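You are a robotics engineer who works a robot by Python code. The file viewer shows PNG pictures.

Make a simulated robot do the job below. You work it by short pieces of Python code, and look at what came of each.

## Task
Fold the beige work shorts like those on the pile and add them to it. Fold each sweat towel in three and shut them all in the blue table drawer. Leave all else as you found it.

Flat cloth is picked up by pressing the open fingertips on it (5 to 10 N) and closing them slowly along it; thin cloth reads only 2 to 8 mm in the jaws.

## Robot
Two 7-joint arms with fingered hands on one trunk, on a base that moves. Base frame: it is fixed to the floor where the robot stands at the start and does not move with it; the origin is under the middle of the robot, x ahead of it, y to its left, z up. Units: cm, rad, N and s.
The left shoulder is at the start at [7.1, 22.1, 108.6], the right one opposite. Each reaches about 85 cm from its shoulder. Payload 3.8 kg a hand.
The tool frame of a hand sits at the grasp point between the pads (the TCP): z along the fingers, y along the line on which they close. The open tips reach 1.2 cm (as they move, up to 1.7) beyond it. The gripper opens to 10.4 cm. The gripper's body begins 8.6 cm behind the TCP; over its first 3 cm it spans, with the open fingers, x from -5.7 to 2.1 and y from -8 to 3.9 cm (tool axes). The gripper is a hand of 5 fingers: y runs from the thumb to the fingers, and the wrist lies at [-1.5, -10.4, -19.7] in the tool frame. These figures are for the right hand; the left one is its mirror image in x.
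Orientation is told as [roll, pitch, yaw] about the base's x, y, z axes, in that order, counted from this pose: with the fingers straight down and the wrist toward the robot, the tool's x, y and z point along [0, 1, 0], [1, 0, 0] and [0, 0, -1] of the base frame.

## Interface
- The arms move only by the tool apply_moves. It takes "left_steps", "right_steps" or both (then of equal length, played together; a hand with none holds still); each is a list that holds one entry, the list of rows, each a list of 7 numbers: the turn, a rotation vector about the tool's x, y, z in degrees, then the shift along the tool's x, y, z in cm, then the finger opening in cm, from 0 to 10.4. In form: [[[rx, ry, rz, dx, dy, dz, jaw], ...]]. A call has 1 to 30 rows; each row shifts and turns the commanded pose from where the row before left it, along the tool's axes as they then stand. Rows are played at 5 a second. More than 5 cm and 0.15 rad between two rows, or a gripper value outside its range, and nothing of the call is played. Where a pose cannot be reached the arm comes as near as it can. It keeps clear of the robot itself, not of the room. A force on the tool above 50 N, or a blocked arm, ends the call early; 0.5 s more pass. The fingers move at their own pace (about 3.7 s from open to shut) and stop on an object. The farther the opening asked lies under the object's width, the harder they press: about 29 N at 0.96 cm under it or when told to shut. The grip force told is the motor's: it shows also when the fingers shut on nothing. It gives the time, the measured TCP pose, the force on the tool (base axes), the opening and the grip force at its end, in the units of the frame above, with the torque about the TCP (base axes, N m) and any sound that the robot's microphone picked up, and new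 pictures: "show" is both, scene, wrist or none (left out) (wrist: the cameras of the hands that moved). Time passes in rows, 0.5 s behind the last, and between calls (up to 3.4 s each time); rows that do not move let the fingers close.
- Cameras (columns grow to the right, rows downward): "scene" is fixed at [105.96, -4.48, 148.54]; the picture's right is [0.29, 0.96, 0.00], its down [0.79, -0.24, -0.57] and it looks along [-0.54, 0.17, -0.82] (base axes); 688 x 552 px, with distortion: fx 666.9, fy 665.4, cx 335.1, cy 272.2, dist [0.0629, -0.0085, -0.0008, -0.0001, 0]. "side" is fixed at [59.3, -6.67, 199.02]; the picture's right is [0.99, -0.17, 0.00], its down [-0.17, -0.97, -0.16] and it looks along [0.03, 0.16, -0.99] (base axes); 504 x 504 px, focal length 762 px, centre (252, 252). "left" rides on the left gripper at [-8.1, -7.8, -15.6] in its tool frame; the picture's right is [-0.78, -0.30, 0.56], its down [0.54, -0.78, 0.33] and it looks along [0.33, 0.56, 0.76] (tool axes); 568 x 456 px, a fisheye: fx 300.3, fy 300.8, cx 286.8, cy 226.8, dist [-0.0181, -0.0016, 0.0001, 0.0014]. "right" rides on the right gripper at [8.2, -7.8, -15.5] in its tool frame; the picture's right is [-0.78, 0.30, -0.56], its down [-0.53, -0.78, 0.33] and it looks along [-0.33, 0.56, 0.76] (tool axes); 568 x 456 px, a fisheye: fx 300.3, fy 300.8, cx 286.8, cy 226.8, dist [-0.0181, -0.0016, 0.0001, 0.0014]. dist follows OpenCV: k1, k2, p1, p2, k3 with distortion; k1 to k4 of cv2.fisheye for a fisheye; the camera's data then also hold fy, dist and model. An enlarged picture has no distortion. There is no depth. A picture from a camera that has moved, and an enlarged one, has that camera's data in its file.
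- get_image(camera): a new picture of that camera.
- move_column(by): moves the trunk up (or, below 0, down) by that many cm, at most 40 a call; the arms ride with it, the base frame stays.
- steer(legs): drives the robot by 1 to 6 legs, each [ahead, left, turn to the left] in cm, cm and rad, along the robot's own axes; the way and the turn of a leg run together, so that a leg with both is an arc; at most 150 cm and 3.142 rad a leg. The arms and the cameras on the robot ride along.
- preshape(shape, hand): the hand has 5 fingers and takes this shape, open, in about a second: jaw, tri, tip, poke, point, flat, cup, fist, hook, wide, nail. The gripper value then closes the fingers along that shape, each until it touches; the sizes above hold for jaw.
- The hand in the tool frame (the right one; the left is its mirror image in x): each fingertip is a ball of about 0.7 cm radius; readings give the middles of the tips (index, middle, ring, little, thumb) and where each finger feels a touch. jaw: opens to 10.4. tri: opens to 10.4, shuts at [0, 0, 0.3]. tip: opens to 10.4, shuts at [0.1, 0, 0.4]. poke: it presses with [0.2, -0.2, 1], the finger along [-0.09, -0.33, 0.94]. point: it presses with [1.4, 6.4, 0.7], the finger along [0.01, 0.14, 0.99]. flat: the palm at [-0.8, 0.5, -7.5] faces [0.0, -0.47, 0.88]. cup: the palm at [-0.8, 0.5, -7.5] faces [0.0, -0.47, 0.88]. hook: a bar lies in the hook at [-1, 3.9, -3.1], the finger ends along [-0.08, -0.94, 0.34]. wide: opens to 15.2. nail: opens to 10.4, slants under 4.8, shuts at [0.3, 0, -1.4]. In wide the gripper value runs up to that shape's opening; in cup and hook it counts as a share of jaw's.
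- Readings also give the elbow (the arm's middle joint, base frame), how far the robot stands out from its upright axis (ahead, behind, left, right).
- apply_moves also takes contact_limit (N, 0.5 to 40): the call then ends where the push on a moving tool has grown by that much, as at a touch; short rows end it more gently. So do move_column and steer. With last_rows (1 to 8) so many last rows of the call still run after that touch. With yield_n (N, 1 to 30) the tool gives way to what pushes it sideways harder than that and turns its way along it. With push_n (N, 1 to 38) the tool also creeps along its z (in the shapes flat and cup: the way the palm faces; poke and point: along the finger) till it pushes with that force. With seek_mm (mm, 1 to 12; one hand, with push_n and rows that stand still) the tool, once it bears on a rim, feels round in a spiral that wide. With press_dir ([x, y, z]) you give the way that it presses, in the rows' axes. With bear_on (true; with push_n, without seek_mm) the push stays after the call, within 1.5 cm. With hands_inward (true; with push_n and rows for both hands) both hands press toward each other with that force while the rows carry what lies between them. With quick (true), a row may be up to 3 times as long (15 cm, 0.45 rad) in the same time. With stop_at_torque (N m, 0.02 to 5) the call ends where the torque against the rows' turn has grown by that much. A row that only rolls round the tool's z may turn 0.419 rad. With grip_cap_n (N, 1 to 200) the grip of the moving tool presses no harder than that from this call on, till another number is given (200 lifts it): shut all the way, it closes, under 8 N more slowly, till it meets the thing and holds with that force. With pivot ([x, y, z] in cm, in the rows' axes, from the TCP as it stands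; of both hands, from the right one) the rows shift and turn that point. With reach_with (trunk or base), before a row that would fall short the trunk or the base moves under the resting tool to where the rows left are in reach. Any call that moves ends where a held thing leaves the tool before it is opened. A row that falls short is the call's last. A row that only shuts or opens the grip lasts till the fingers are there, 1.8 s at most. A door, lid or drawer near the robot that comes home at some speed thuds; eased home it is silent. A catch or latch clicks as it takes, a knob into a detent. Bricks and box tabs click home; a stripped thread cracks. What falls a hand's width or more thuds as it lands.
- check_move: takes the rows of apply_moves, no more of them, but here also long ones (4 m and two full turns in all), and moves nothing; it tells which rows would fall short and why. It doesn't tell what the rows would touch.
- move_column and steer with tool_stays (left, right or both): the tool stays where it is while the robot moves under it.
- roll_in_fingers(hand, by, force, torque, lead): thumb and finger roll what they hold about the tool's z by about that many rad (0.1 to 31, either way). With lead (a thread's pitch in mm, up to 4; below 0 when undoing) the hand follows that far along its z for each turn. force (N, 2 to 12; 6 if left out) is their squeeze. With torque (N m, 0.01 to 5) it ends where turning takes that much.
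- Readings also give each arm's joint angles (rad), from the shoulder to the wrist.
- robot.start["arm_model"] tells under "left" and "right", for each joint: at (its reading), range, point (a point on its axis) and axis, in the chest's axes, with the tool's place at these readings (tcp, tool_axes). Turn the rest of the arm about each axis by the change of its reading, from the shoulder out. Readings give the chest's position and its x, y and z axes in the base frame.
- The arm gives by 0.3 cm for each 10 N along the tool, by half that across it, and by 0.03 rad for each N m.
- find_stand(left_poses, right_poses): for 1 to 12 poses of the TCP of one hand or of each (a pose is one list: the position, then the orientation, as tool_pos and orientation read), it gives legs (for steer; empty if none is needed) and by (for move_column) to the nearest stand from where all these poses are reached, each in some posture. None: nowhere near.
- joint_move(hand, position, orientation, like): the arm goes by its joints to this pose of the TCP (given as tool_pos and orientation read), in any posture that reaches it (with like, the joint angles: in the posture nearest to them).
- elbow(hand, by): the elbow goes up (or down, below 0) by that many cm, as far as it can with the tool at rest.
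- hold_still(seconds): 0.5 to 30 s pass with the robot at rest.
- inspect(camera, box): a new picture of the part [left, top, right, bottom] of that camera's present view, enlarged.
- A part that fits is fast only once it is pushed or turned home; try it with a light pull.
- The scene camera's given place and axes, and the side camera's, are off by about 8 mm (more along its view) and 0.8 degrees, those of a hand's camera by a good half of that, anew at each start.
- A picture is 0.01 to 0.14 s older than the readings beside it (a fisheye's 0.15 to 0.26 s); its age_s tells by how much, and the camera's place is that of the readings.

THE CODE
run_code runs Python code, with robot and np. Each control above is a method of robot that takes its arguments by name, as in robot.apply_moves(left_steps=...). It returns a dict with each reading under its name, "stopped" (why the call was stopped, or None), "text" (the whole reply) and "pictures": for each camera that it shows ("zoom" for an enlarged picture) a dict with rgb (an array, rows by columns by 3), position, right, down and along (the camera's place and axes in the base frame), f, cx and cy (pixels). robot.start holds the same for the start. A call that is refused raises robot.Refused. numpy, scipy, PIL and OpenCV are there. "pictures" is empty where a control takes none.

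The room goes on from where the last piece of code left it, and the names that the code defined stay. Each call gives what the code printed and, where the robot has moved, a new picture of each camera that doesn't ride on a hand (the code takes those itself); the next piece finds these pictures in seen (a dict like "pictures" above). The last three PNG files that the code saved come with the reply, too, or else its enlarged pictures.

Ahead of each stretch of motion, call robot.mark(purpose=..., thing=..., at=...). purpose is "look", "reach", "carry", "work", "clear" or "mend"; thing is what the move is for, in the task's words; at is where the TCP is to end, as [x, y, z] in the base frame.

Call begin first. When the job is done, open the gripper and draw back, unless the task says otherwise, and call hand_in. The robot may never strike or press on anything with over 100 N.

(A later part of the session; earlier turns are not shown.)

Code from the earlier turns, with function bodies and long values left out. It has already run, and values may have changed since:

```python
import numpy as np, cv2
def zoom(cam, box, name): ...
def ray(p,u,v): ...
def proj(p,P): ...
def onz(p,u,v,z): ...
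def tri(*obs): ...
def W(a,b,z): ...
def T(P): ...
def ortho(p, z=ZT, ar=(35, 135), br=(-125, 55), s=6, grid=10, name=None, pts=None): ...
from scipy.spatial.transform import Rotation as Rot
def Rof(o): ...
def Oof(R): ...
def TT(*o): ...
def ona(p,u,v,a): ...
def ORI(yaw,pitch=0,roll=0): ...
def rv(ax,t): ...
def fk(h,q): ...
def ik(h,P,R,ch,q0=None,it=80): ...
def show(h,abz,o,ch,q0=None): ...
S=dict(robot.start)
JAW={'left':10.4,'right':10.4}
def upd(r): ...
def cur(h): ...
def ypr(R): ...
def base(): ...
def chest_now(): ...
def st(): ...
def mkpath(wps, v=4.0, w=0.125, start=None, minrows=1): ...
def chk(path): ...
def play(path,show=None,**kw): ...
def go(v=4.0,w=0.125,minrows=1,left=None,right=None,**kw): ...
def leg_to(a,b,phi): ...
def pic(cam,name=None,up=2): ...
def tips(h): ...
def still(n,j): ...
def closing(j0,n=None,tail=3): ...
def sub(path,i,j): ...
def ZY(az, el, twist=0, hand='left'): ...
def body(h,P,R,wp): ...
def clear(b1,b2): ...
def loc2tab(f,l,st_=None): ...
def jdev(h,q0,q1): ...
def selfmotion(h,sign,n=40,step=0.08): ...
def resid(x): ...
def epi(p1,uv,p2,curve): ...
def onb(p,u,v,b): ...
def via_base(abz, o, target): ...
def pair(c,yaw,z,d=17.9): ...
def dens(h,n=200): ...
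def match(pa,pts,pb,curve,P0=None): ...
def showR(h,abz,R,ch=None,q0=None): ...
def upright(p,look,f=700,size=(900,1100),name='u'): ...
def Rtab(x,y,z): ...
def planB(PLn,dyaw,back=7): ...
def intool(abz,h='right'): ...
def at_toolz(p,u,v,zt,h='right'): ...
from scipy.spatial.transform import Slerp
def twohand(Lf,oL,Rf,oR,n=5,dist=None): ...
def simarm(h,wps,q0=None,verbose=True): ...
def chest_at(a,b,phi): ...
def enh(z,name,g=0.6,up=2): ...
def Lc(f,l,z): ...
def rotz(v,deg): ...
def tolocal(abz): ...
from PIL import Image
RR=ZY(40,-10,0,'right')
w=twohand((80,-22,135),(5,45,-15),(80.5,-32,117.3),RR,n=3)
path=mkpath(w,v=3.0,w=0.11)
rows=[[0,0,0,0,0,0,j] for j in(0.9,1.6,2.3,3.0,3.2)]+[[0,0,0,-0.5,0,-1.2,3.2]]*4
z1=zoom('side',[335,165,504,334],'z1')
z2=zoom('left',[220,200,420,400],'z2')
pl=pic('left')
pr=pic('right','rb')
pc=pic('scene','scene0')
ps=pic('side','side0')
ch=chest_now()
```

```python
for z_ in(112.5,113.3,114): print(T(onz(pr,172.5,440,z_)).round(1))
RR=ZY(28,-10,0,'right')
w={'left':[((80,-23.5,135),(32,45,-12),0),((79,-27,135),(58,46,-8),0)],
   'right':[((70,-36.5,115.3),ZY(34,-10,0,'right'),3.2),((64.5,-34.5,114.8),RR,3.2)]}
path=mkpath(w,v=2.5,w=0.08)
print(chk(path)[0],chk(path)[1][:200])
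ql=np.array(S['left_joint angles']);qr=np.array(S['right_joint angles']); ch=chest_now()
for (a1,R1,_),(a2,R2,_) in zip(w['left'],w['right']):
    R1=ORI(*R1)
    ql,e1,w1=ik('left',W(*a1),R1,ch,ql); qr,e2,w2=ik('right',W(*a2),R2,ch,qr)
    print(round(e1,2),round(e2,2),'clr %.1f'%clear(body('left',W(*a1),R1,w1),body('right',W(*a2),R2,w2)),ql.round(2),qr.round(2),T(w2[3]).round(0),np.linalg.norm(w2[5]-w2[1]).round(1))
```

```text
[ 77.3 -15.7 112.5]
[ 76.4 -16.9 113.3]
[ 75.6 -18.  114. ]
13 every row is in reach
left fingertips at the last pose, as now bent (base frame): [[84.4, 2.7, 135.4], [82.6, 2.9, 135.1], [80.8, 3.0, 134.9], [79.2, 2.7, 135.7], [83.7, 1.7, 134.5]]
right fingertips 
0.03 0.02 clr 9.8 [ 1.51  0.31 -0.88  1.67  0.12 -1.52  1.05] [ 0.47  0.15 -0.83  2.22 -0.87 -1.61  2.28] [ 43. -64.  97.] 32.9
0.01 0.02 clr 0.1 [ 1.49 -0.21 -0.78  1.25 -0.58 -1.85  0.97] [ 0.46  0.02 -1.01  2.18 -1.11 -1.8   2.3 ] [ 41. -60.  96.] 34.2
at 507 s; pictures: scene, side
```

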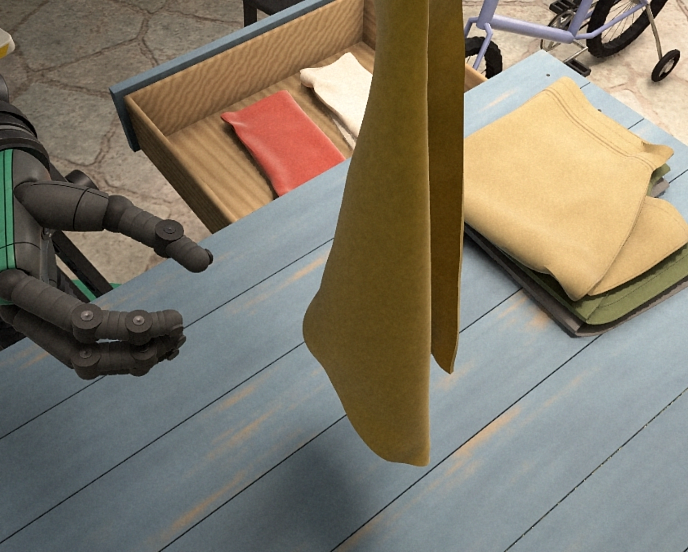

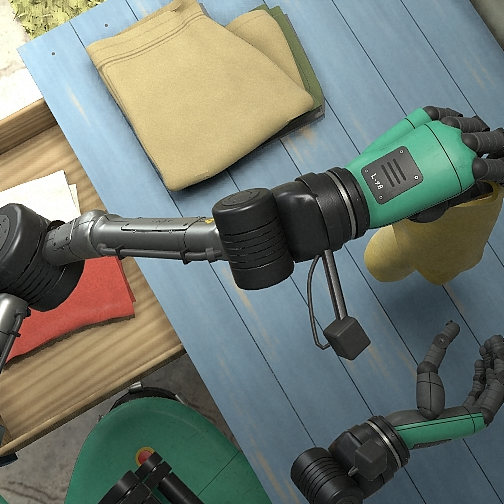

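```python
ch=chest_now(); ql0=np.array(S['left_joint angles']); qr0=np.array(S['right_joint angles'])
def track(h,P1,R1,n=8,q=None,P0=None,R0=None):
    if P0 is None: P0,R0=cur(h)
    q=np.array(S[h+'_joint angles']) if q is None else q
    sl=Slerp([0,1],Rot.from_matrix([R0,R1]))
    for s in np.linspace(0,1,n+1)[1:]:
        q,e,wp=ik(h,P0+(P1-P0)*s,sl(s).as_matrix(),ch,q)
    return q,e,wp
for pos in [(76,-20,129),(74,-14,129),(78,-26,129),(70,-20,129)]:
    for pit in (15,30,45):
        out=[]
        for yaw in (50,65,80,95,110):
            q,e,wp=track('left',W(*pos),ORI(yaw,pit,-5))
            out.append('%d:%.1f(q2 %.2f q6 %.2f)'%(yaw,e,q[1],q[5]))
        print(pos,pit,*out)
for pos in [(70,-22,108),(68,-16,108),(72,-28,108),(64,-22,108)]:
    for el in (-10,-35):
        out=[]
        for az in (40,25,10,-5,-20):
            q,e,wp=track('right',W(*pos),ZY(az,el,0,'right'))
            out.append('%d:%.1f(q2 %.2f q6 %.2f)'%(az,e,q[1],q[5]))
        print(pos,el,*out)
```

```text
(76, -20, 129) 15 50:0.0(q2 0.30 q6 -1.92) 65:0.0(q2 0.21 q6 -1.93) 80:0.0(q2 0.02 q6 -1.92) 95:0.0(q2 -0.32 q6 -1.94) 110:4.0(q2 -0.33 q6 -1.95)
(76, -20, 129) 30 50:0.0(q2 0.35 q6 -1.90) 65:0.0(q2 0.21 q6 -1.91) 80:0.0(q2 -0.05 q6 -1.89) 95:0.5(q2 -0.35 q6 -1.91) 110:5.3(q2 -0.35 q6 -1.96)
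(76, -20, 129) 45 50:0.0(q2 0.28 q6 -1.91) 65:0.0(q2 -0.12 q6 -1.90) 80:0.0(q2 -0.35 q6 -1.91) 95:3.6(q2 -0.35 q6 -1.96) 110:8.3(q2 -0.35 q6 -1.96)
(74, -14, 129) 15 50:0.0(q2 0.47 q6 -1.90) 65:0.0(q2 0.40 q6 -1.93) 80:0.0(q2 0.23 q6 -1.91) 95:0.0(q2 -0.04 q6 -1.88) 110:2.0(q2 -0.17 q6 -1.93)
(74, -14, 129) 30 50:0.0(q2 0.42 q6 -1.94) 65:0.0(q2 0.41 q6 -1.93) 80:0.0(q2 0.16 q6 -1.87) 95:0.0(q2 -0.10 q6 -1.93) 110:4.4(q2 -0.35 q6 -1.93)
(74, -14, 129) 45 50:0.0(q2 0.46 q6 -1.86) 65:0.0(q2 0.13 q6 -1.95) 80:0.0(q2 -0.18 q6 -1.90) 95:0.0(q2 -0.35 q6 -1.95) 110:4.4(q2 -0.35 q6 -1.96)
(78, -26, 129) 15 50:0.0(q2 0.11 q6 -1.91) 65:0.0(q2 -0.01 q6 -1.93) 80:0.0(q2 -0.27 q6 -1.92) 95:3.5(q2 -0.31 q6 -1.89) 110:7.5(q2 -0.23 q6 -1.91)
(78, -26, 129) 30 50:0.0(q2 0.15 q6 -1.92) 65:0.0(q2 -0.01 q6 -1.91) 80:0.0(q2 -0.30 q6 -1.91) 95:4.0(q2 -0.35 q6 -1.93) 110:8.8(q2 -0.30 q6 -1.96)
(78, -26, 129) 45 50:0.0(q2 0.09 q6 -1.92) 65:0.0(q2 -0.29 q6 -1.89) 80:3.3(q2 -0.35 q6 -1.90) 95:8.0(q2 -0.35 q6 -1.91) 110:13.9(q2 -0.29 q6 -1.91)
(70, -20, 129) 15 50:0.0(q2 0.49 q6 -1.93) 65:0.0(q2 0.36 q6 -1.90) 80:0.0(q2 0.13 q6 -1.83) 95:0.0(q2 -0.05 q6 -1.93) 110:1.9(q2 -0.19 q6 -1.94)
(70, -20, 129) 30 50:0.0(q2 0.51 q6 -1.90) 65:0.0(q2 0.31 q6 -1.90) 80:0.0(q2 0.03 q6 -1.85) 95:0.0(q2 -0.22 q6 -1.91) 110:5.5(q2 -0.27 q6 -1.91)
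(70, -20, 129) 45 50:0.0(q2 0.10 q6 -1.95) 65:0.0(q2 0.21 q6 -1.90) 80:0.0(q2 -0.09 q6 -1.87) 95:3.4(q2 -0.35 q6 -1.96) 110:6.5(q2 -0.32 q6 -1.96)
(70, -22, 108) -10 40:0.0(q2 -0.09 q6 -1.45) 25:0.0(q2 -0.27 q6 -1.67) 10:1.8(q2 -0.30 q6 -1.96) -5:6.1(q2 -0.35 q6 -1.96) -20:11.3(q2 -0.35 q6 -1.96)
(70, -22, 108) -35 40:0.0(q2 -0.22 q6 -1.75) 25:0.0(q2 -0.32 q6 -1.95) 10:4.6(q2 -0.35 q6 -1.92) -5:8.9(q2 -0.35 q6 -1.96) -20:14.3(q2 -0.33 q6 -1.94)
(68, -16, 108) -10 40:0.0(q2 -0.27 q6 -1.48) 25:0.0(q2 -0.34 q6 -1.91) 10:5.0(q2 -0.34 q6 -1.96) -5:10.2(q2 -0.33 q6 -1.96) -20:16.0(q2 -0.29 q6 -1.96)
(68, -16, 108) -35 40:0.0(q2 -0.33 q6 -1.79) 25:1.9(q2 -0.35 q6 -1.96) 10:7.0(q2 -0.28 q6 -1.96) -5:11.4(q2 -0.33 q6 -1.96) -20:16.4(q2 -0.35 q6 -1.96)
(72, -28, 108) -10 40:0.0(q2 0.07 q6 -1.40) 25:0.0(q2 -0.10 q6 -1.63) 10:0.0(q2 -0.28 q6 -1.84) -5:2.5(q2 -0.35 q6 -1.96) -20:9.1(q2 -0.30 q6 -1.92)
(72, -28, 108) -35 40:0.0(q2 -0.07 q6 -1.74) 25:0.0(q2 -0.22 q6 -1.89) 10:2.0(q2 -0.35 q6 -1.92) -5:5.9(q2 -0.35 q6 -1.96) -20:10.7(q2 -0.35 q6 -1.96)
(64, -22, 108) -10 40:0.0(q2 -0.11 q6 -1.56) 25:0.0(q2 -0.29 q6 -1.78) 10:2.3(q2 -0.35 q6 -1.96) -5:8.7(q2 -0.30 q6 -1.89) -20:14.2(q2 -0.28 q6 -1.90)
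(64, -22, 108) -35 40:0.0(q2 -0.25 q6 -1.86) 25:1.9(q2 -0.33 q6 -1.95) 10:7.6(q2 -0.27 q6 -1.93) -5:12.5(q2 -0.26 q6 -1.92) -20:15.3(q2 -0.35 q6 -1.96)
at 507 s; pictures: none, as the robot has not moved
```

```python
for pos in [(80,-27,131),(82,-30,131),(78,-22,131)]:
  for yaw,pit,rol in [(35,15,0),(45,15,0),(55,20,0),(45,30,0),(60,30,0),(70,20,0)]:
    RL=ORI(yaw,pit,rol); q,e,wp=track('left',W(*pos),RL); bl=body('left',W(*pos),RL,wp)
    out=[]
    for az in(35,20):
        RR=ZY(az,-3,0,'right')
        for back in (0,5):
            PR=W(pos[0]-4.5,pos[1],pos[2]-20.5)-back*RR[:,2]
            q2,e2,wp2=track('right',PR,RR)
            out.append('%d/%d: e%.1f clr %.1f'%(az,back,e2,clear(bl,body('right',PR,RR,wp2))))
    print(pos,(yaw,pit,rol),'e%.1f q6 %.2f'%(e,q[5]),T(wp[3]).round(0),*out)
```

```text
(80, -27, 131) (35, 15, 0) e0.0 q6 -1.83 [ 46. -17. 129.] 35/0: e0.0 clr 11.1 35/5: e0.0 clr 10.8 20/0: e0.0 clr 8.9 20/5: e0.0 clr 6.6
(80, -27, 131) (45, 15, 0) e0.0 q6 -1.89 [ 46. -20. 130.] 35/0: e0.0 clr 10.1 35/5: e0.0 clr 9.2 20/0: e0.0 clr 8.3 20/5: e0.0 clr 5.7
(80, -27, 131) (55, 20, 0) e0.0 q6 -1.91 [ 45. -22. 132.] 35/0: e0.0 clr 10.9 35/5: e0.0 clr 9.7 20/0: e0.0 clr 9.7 20/5: e0.0 clr 6.9
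(80, -27, 131) (45, 30, 0) e0.0 q6 -1.89 [ 46. -18. 127.] 35/0: e0.0 clr 7.9 35/5: e0.0 clr 7.7 20/0: e0.0 clr 7.0 20/5: e0.0 clr 4.6
(80, -27, 131) (60, 30, 0) e0.0 q6 -1.95 [ 46. -23. 131.] 35/0: e0.0 clr 9.6 35/5: e0.0 clr 8.3 20/0: e0.0 clr 8.7 20/5: e0.0 clr 5.7
(80, -27, 131) (70, 20, 0) e0.8 q6 -1.87 [ 44. -29. 134.] 35/0: e0.0 clr 12.2 35/5: e0.0 clr 9.7 20/0: e0.0 clr 12.5 20/5: e0.0 clr 9.1
(82, -30, 131) (35, 15, 0) e0.0 q6 -1.75 [ 46. -21. 130.] 35/0: e0.0 clr 12.2 35/5: e0.0 clr 11.7 20/0: e0.0 clr 10.6 20/5: e0.0 clr 7.9
(82, -30, 131) (45, 15, 0) e0.0 q6 -1.79 [ 46. -25. 131.] 35/0: e0.0 clr 12.0 35/5: e0.0 clr 10.4 20/0: e0.0 clr 10.8 20/5: e0.0 clr 7.6
(82, -30, 131) (55, 20, 0) e0.0 q6 -1.78 [ 45. -29. 133.] 35/0: e0.0 clr 12.4 35/5: e0.0 clr 10.1 20/0: e0.0 clr 12.1 20/5: e0.0 clr 8.5
(82, -30, 131) (45, 30, 0) e0.0 q6 -1.82 [ 46. -22. 128.] 35/0: e0.0 clr 8.9 35/5: e0.0 clr 8.3 20/0: e0.0 clr 8.5 20/5: e0.0 clr 5.8
(82, -30, 131) (60, 30, 0) e0.2 q6 -1.78 [ 44. -29. 133.] 35/0: e0.0 clr 12.1 35/5: e0.0 clr 10.6 20/0: e0.0 clr 12.8 20/5: e0.0 clr 9.3
(82, -30, 131) (70, 20, 0) e2.9 q6 -1.84 [ 44. -29. 134.] 35/0: e0.0 clr 13.3 35/5: e0.0 clr 11.5 20/0: e0.0 clr 13.6 20/5: e0.0 clr 10.1
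(78, -22, 131) (35, 15, 0) e0.0 q6 -1.86 [ 45. -13. 127.] 35/0: e0.0 clr 9.8 35/5: e0.0 clr 9.5 20/0: e0.0 clr 7.4 20/5: e0.0 clr 5.1
(78, -22, 131) (45, 15, 0) e0.0 q6 -1.94 [ 45. -15. 128.] 35/0: e0.0 clr 8.5 35/5: e0.0 clr 7.8 20/0: e0.0 clr 6.5 20/5: e0.0 clr 4.0
(78, -22, 131) (55, 20, 0) e0.0 q6 -1.95 [ 44. -16. 132.] 35/0: e0.0 clr 10.8 35/5: e0.0 clr 9.9 20/0: e0.0 clr 9.3 20/5: e0.0 clr 6.8
(78, -22, 131) (45, 30, 0) e0.0 q6 -1.92 [ 45. -13. 125.] 35/0: e0.0 clr 7.0 35/5: e0.0 clr 7.0 20/0: e0.0 clr 5.7 20/5: e0.0 clr 3.3
(78, -22, 131) (60, 30, 0) e0.0 q6 -1.91 [ 43. -16. 135.] 35/0: e0.0 clr 12.6 35/5: e0.0 clr 12.1 20/0: e0.0 clr 12.4 20/5: e0.0 clr 10.0
(78, -22, 131) (70, 20, 0) e0.0 q6 -1.93 [ 44. -21. 136.] 35/0: e0.0 clr 12.6 35/5: e0.0 clr 10.8 20/0: e0.0 clr 12.5 20/5: e0.0 clr 9.6
at 507 s; pictures: none, as the robot has not moved
```

```python
RR=ZY(30,-3,0,'right')
w={'left':[((80,-23.5,133),(28,28,-8),0),((80,-27,131),(58,20,0),0)],
   'right':[((71,-37.5,113),ZY(35,-6,0,'right'),3.6),((66.5,-36,111),RR,4.0)]}
path=mkpath(w,v=2.5,w=0.075)
c=chk(path); print(c[0],c[1][:100])
if c[1].startswith('every'):
    robot.mark(purpose='mend',thing='yellow sweat towel, turn the free corner to the right hand',at=list(W(80,-27,131)))
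    r=play(path); r=upd(robot.hold_still(seconds=1.5)); st()
    pl=pic('left'); pr=pic('right','rb'); pc=pic('scene'); ps=pic('side','side0')
```

```text
16 every row is in reach
left fingertips at the last pose, as now bent (base frame): [[85.3, 3.2, 130.8
t 512.5 stopped None base [ 20.83 -44.95   0.28] chest [ 19.72 -45.53 123.14] travel [-30.2, 15.4]
  left [ 80.01 -27.06 131.01] [57.9 19.8  0.3] gap 0.08 gf 15.5 F [ 0.95 -0.03 -0.3 ] elb [ 45. -24. 132.] q [ 1.93 -0.18 -1.17  0.75  0.44 -1.92  1.25]
  right [ 66.43 -36.   111.  ] [-60.   -0.2  86.6] gap 3.97 gf 0.0 F [ 0.91 -0.12 -0.5 ] elb [ 40. -66.  95.] q [ 0.35  0.18 -0.99  2.16 -1.13 -1.61  2.54]
at 513 s; pictures: scene, side, rb.png, side0.png
```

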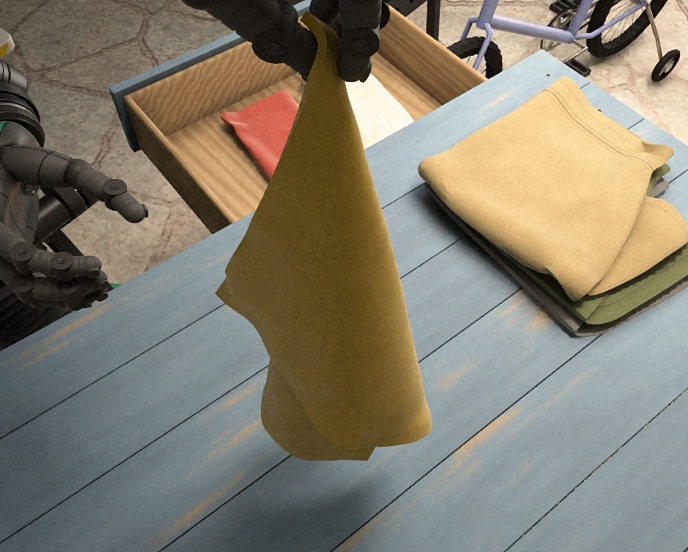

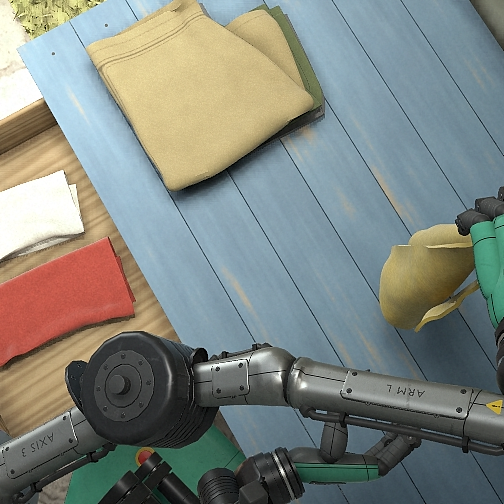

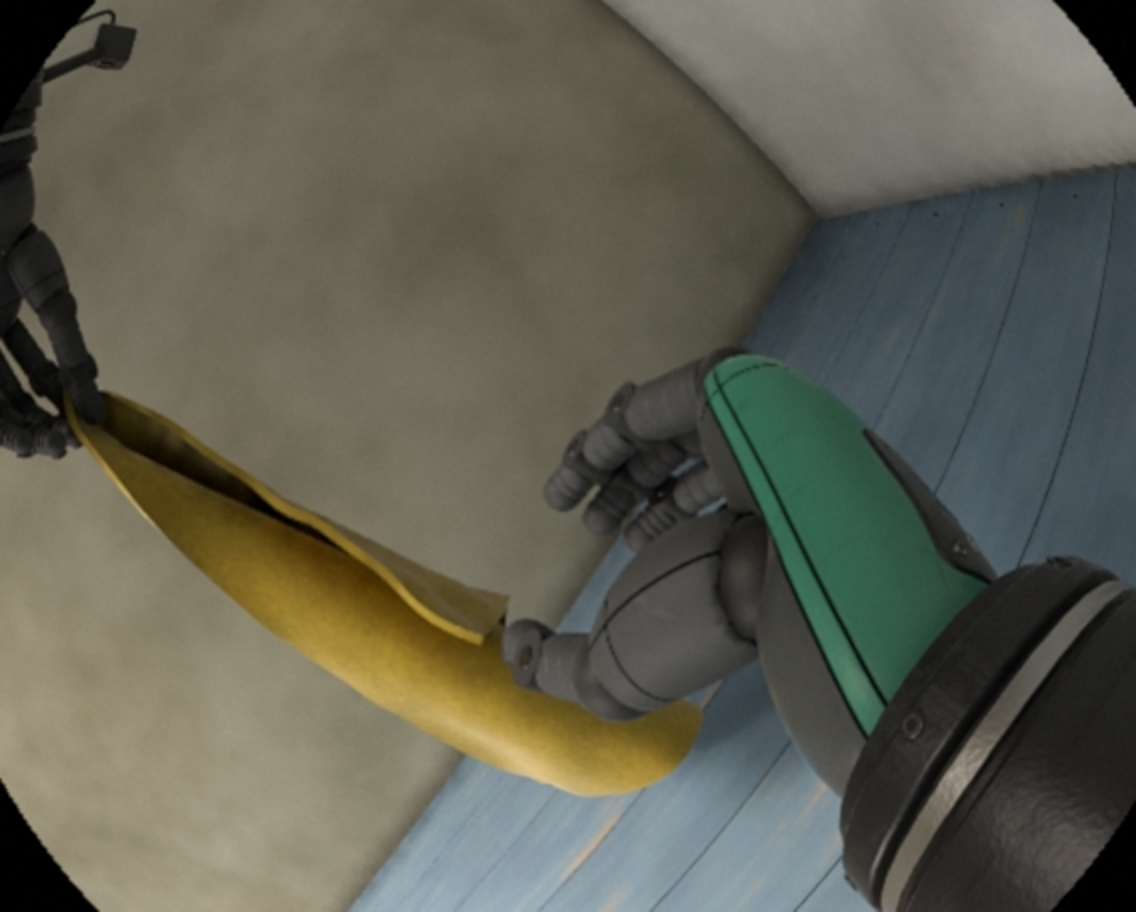

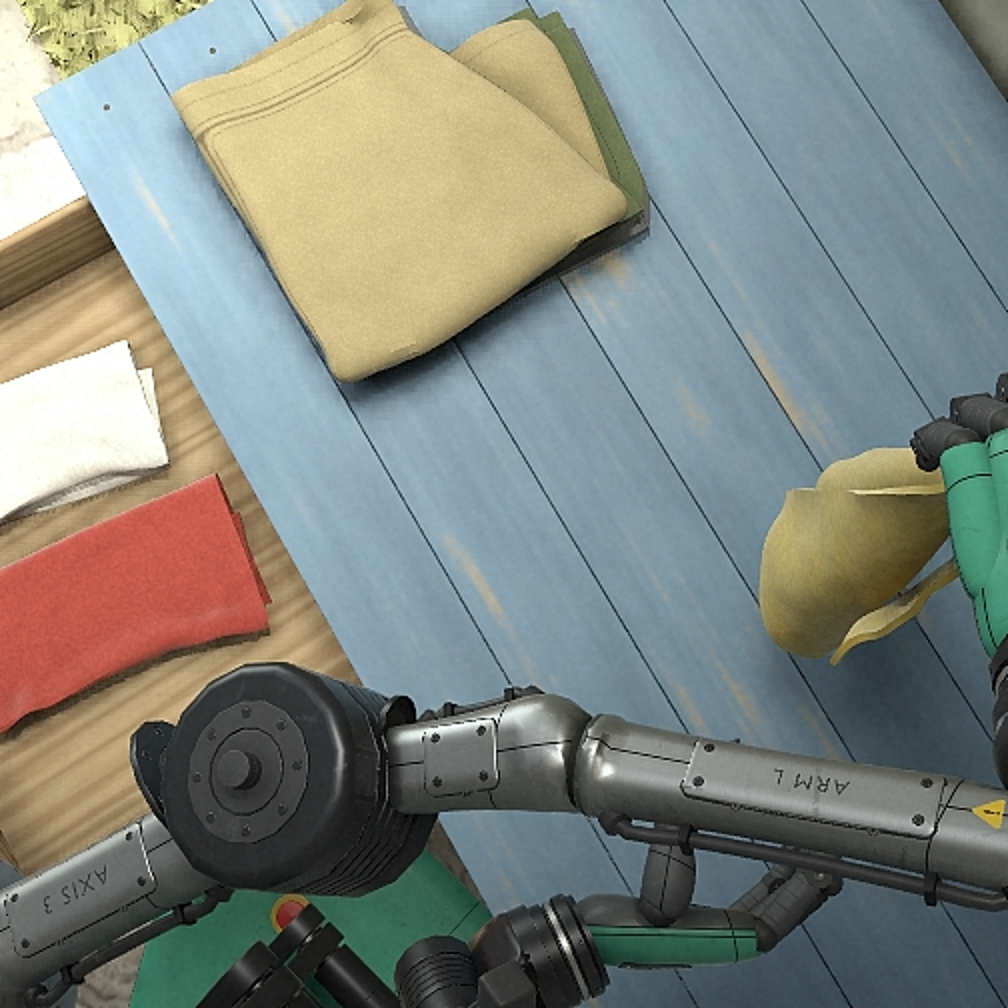

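```python
z1=zoom('side',[372,255,492,375],'z1'); enh(z1,'z1',0.8,2)
z2=zoom('right',[160,230,300,370],'z2'); enh(z2,'z2',0.8,2)
z3=zoom('scene',[150,200,350,400],'z3'); enh(z3,'z3',0.7,2)
print(TT((ps,833/2,664/2),(pr,480/2,640/2)),TT((ps,833/2,664/2),(pc,216,292)))
```

```text
(array([ 72.43, -31.29, 109.64]), [0.56, 0.56]) (array([ 72.68, -32.  , 109.15]), [0.16, 0.16])
at 514 s; pictures: z1.png, z2.png, z3.png
```

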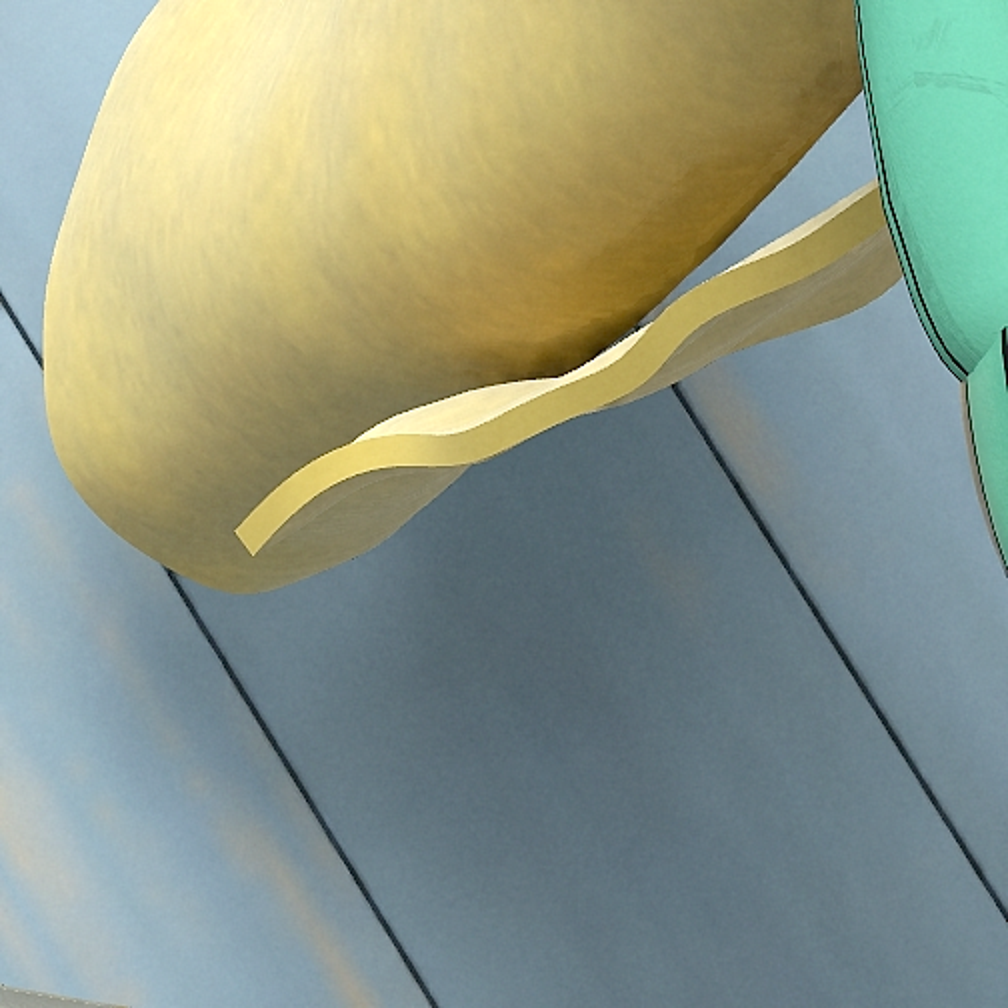

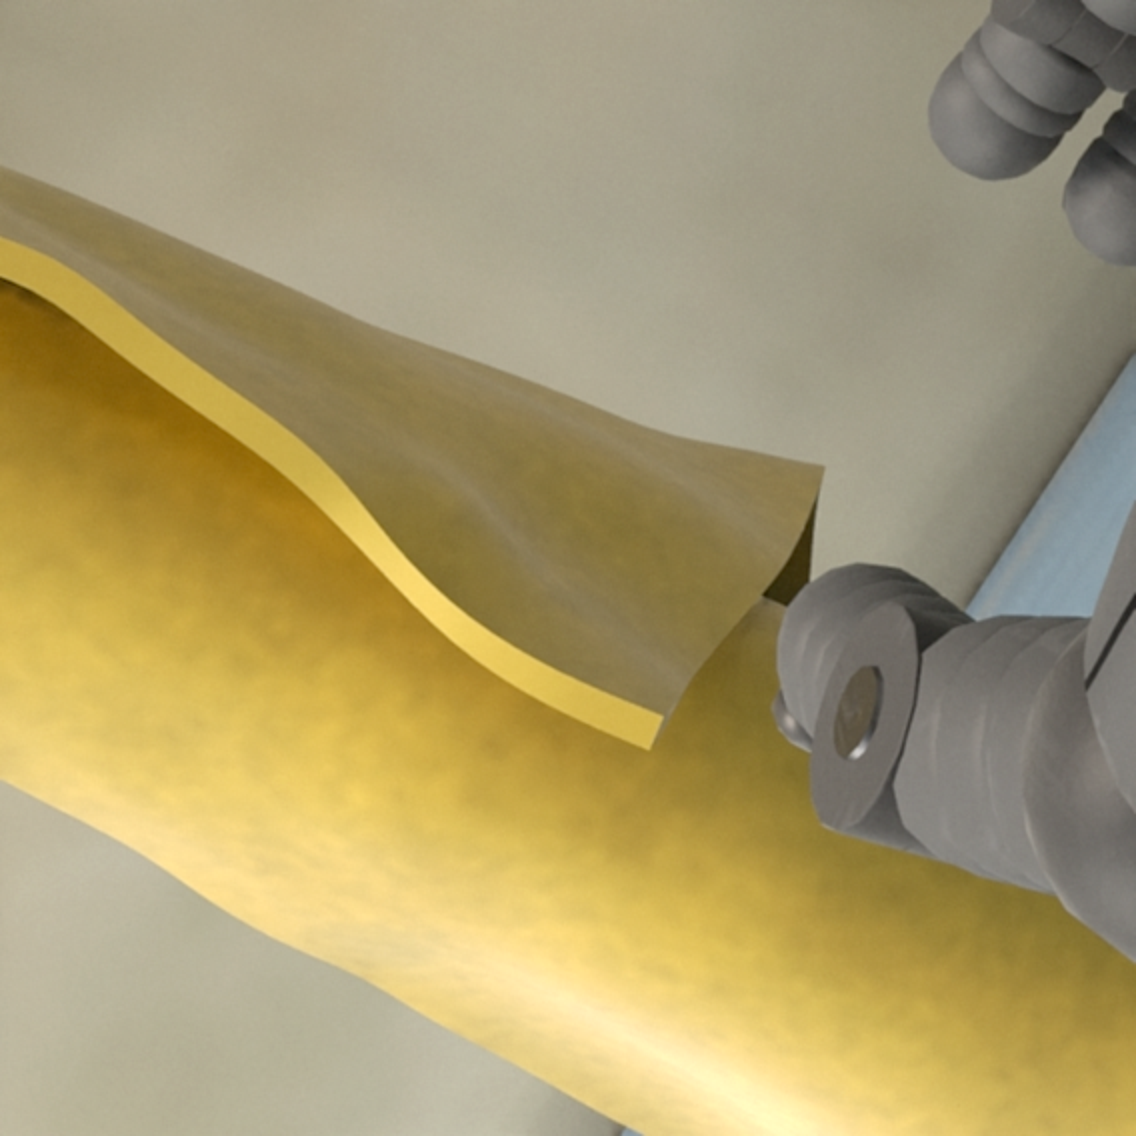

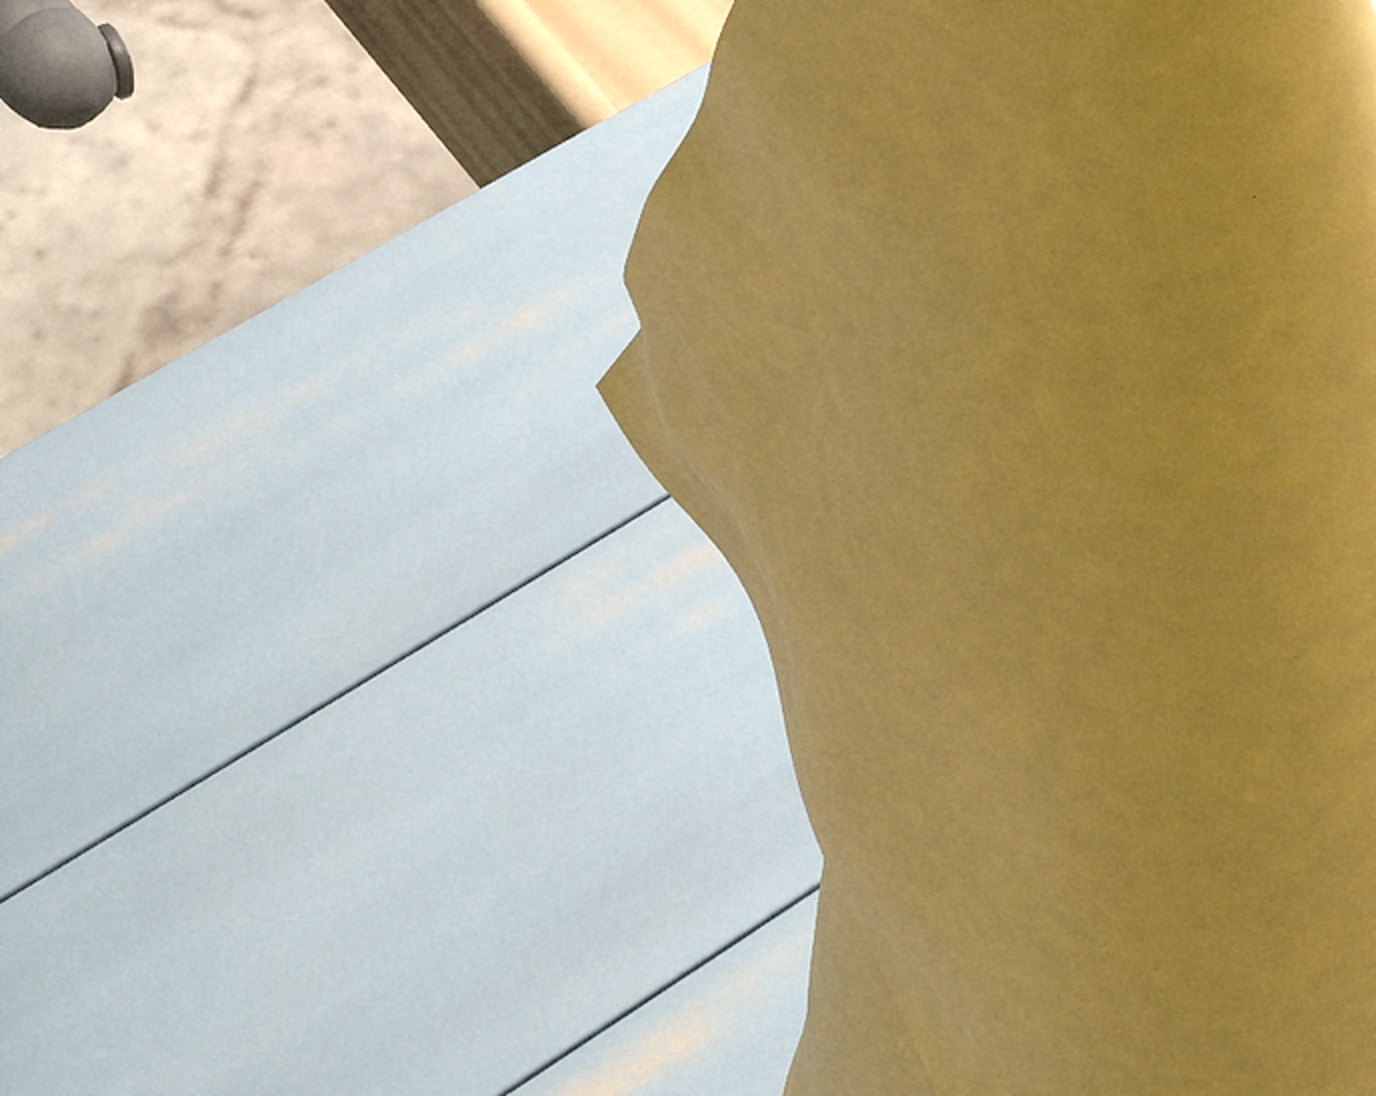

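```python
A,e=TT((z1,244/2,543/2),(z2,657/2,733/2)); print(A,e,TT((z1,253/2,555/2),(z3,597/2,386/2)))
o=np.array(z2['position']); d=W(*A)-o
P1=onz(z2,657/2,733/2,A[2]); dd=(P1-o)/np.linalg.norm(P1-o); Ar=T(o+dd*(d@dd)); print('on right ray',Ar)
tg=(Ar+A)/2*0+Ar*0.7+A*0.3+np.array([2.5,0.35,1.05]); print(tg)
RR=ZY(20,-3,0,'right')
wr=[(tuple(tg-np.array([4.3,1.3,-0.2])),ZY(23,-3,0,'right'),3.4),(tuple(tg),RR,3.0)]
path=mkpath({'right':wr},v=[2.5,1.6]); c=chk(path); print(c[0],c[1][:60])
if c[1].startswith('every') and np.linalg.norm(tg-np.array([75,-31,110.4]))<1.5:
    robot.mark(purpose='reach',thing='yellow sweat towel, free corner',at=list(W(*tg)))
    r=play(path); st()
    z1=zoom('side',[372,255,492,375],'z1'); enh(z1,'z1',0.8,2)
    z2=zoom('right',[190,215,330,355],'z2'); enh(z2,'z2',0.8,2)
```

```text
[ 71.87 -29.77 109.53] [0.07, 0.07] (array([ 71.88, -30.05, 109.18]), [0.14, 0.14])
on right ray [ 71.89 -29.83 109.54]
[ 74.384 -29.462 110.587]
6 every row is in reach
right fingertips at the last pose, as
at 514 s; pictures: scene, side
```

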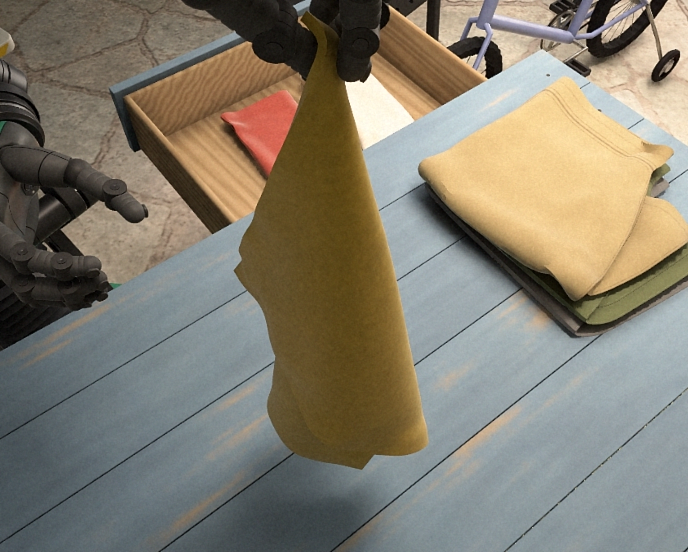

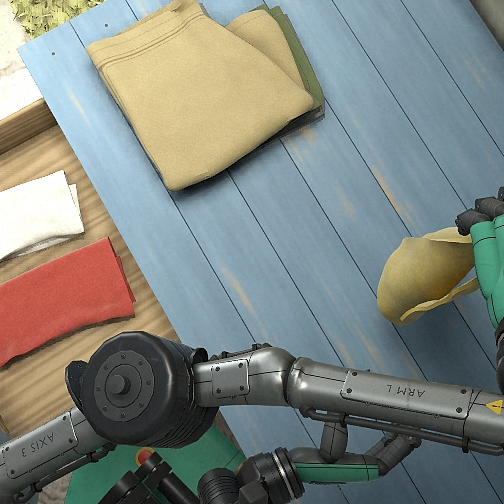

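```python
def tipz():
    z=robot.inspect(camera='side',box=[372,255,492,375])['pictures']['zoom']; return z
za=tipz(); r=upd(robot.hold_still(seconds=0.8)); zb=tipz(); r=upd(robot.hold_still(seconds=0.8)); zc=tipz()
Image.fromarray(np.hstack([za['rgb'],zb['rgb'],zc['rgb']])).save('z1.png')
z2=zoom('right',[160,230,300,370],'z2'); enh(z2,'z2',0.8,2)
```

```text
at 517 s; pictures: scene, side, z1.png, z2.png
```

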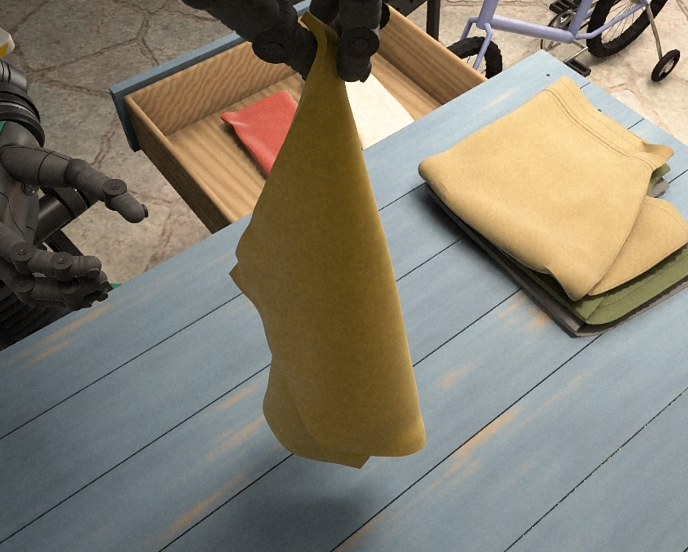

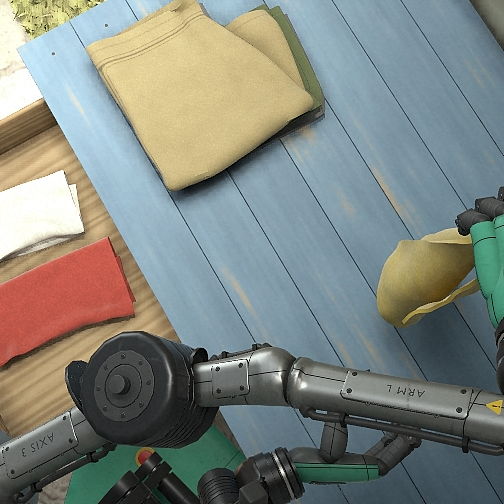

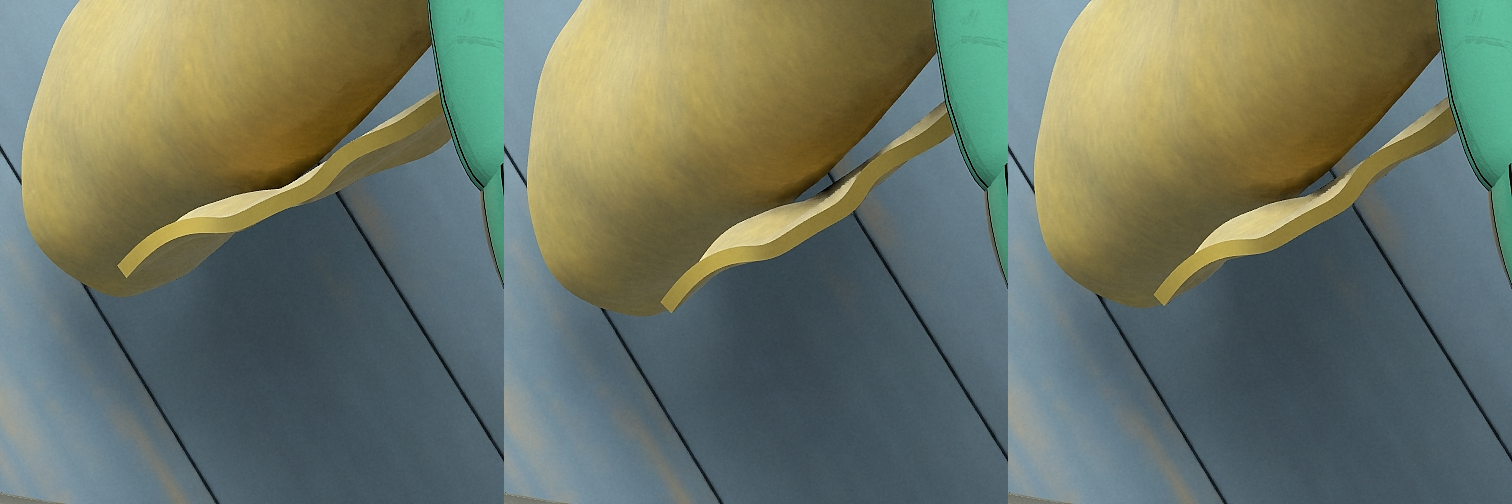

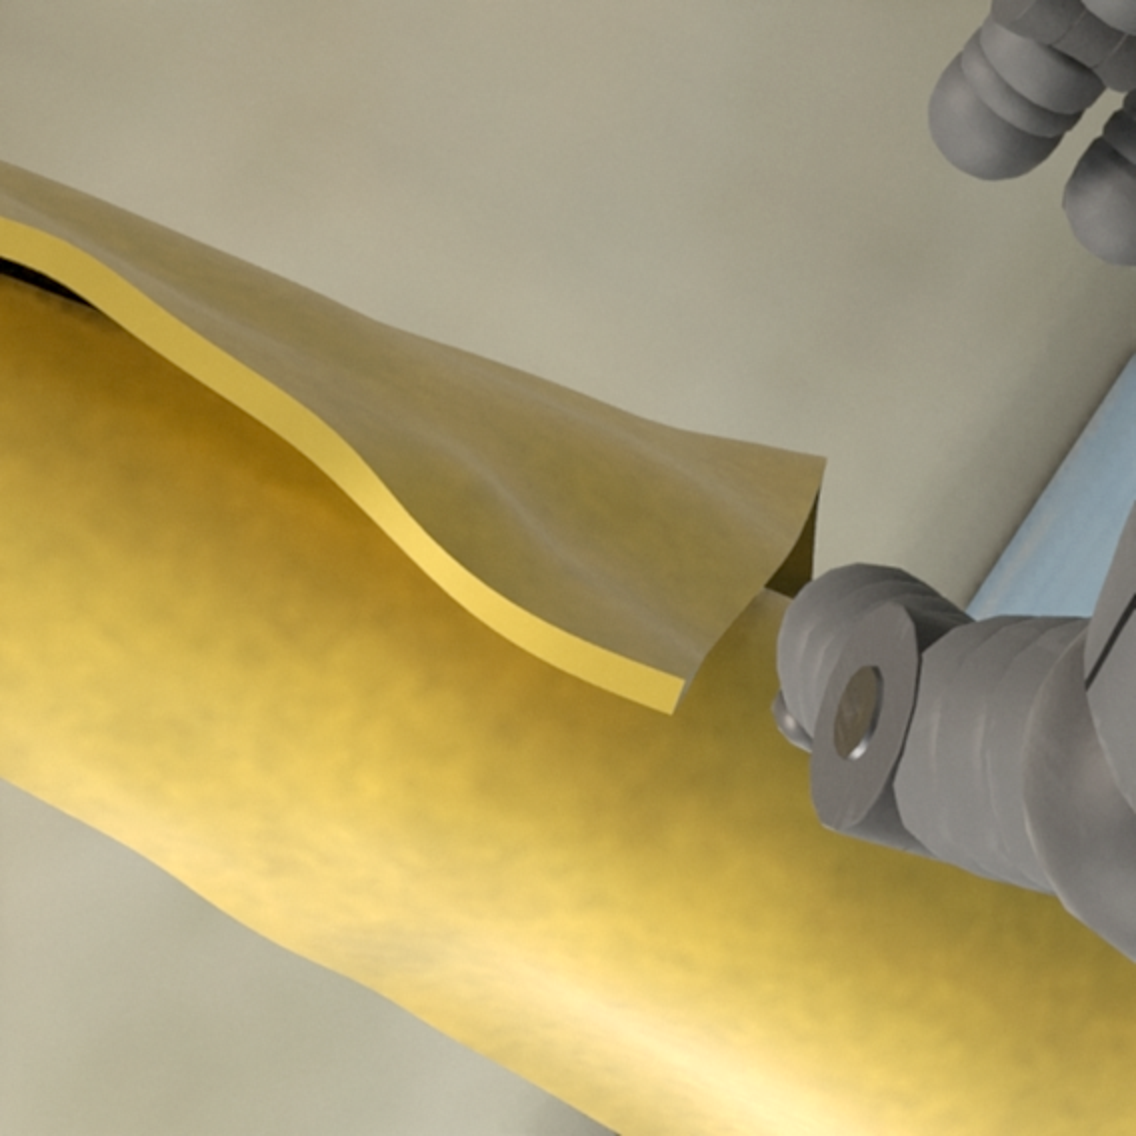

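```python
A,e=TT((zc,152,300),(z2,679/2,697/2)); print(A,e)
tg=A+np.array([2.5,0.45,1.05]); print(tg)
RR=ZY(20,-3,0,'right')
wr=[(tuple(tg-np.array([4.3,1.3,-0.2])),ZY(23,-3,0,'right'),3.4),(tuple(tg),RR,3.0)]
path=mkpath({'right':wr},v=[2.5,1.6]); c=chk(path); print(c[0],c[1][:60])
if c[1].startswith('every') and np.linalg.norm(tg-np.array([74.6,-30.3,110.5]))<1.5:
    robot.mark(purpose='reach',thing='yellow sweat towel, free corner',at=list(W(*tg)))
    r=play(path); st()
    z1=zoom('side',[372,255,492,375],'z1'); enh(z1,'z1',0.8,2)
    z2=zoom('right',[190,215,330,355],'z2'); enh(z2,'z2',0.8,2)
```

```text
[ 72.04 -30.54 109.56] [0.27, 0.27]
[ 74.54 -30.09 110.61]
6 every row is in reach
right fingertips at the last pose, as 
t 518.6 stopped None base [ 20.83 -44.95   0.28] chest [ 19.74 -45.51 123.11] travel [-30.2, 15.4]
  left [ 80.01 -27.05 131.01] [57.9 19.8  0.3] gap 0.08 gf 16.2 F [ 0.92  0.19 -0.4 ] elb [ 45. -23. 132.] q [ 1.93 -0.18 -1.17  0.75  0.44 -1.92  1.25]
  right [ 74.54 -30.15 110.68] [-70.1   0.1  87.5] gap 3.16 gf 0.0 F [ 0.92  0.19 -0.2 ] elb [ 46. -58. 100.] q [ 0.66 -0.03 -0.99  1.64 -1.07 -1.7   2.72]
at 519 s; pictures: scene, side, z1.png, z2.png
```

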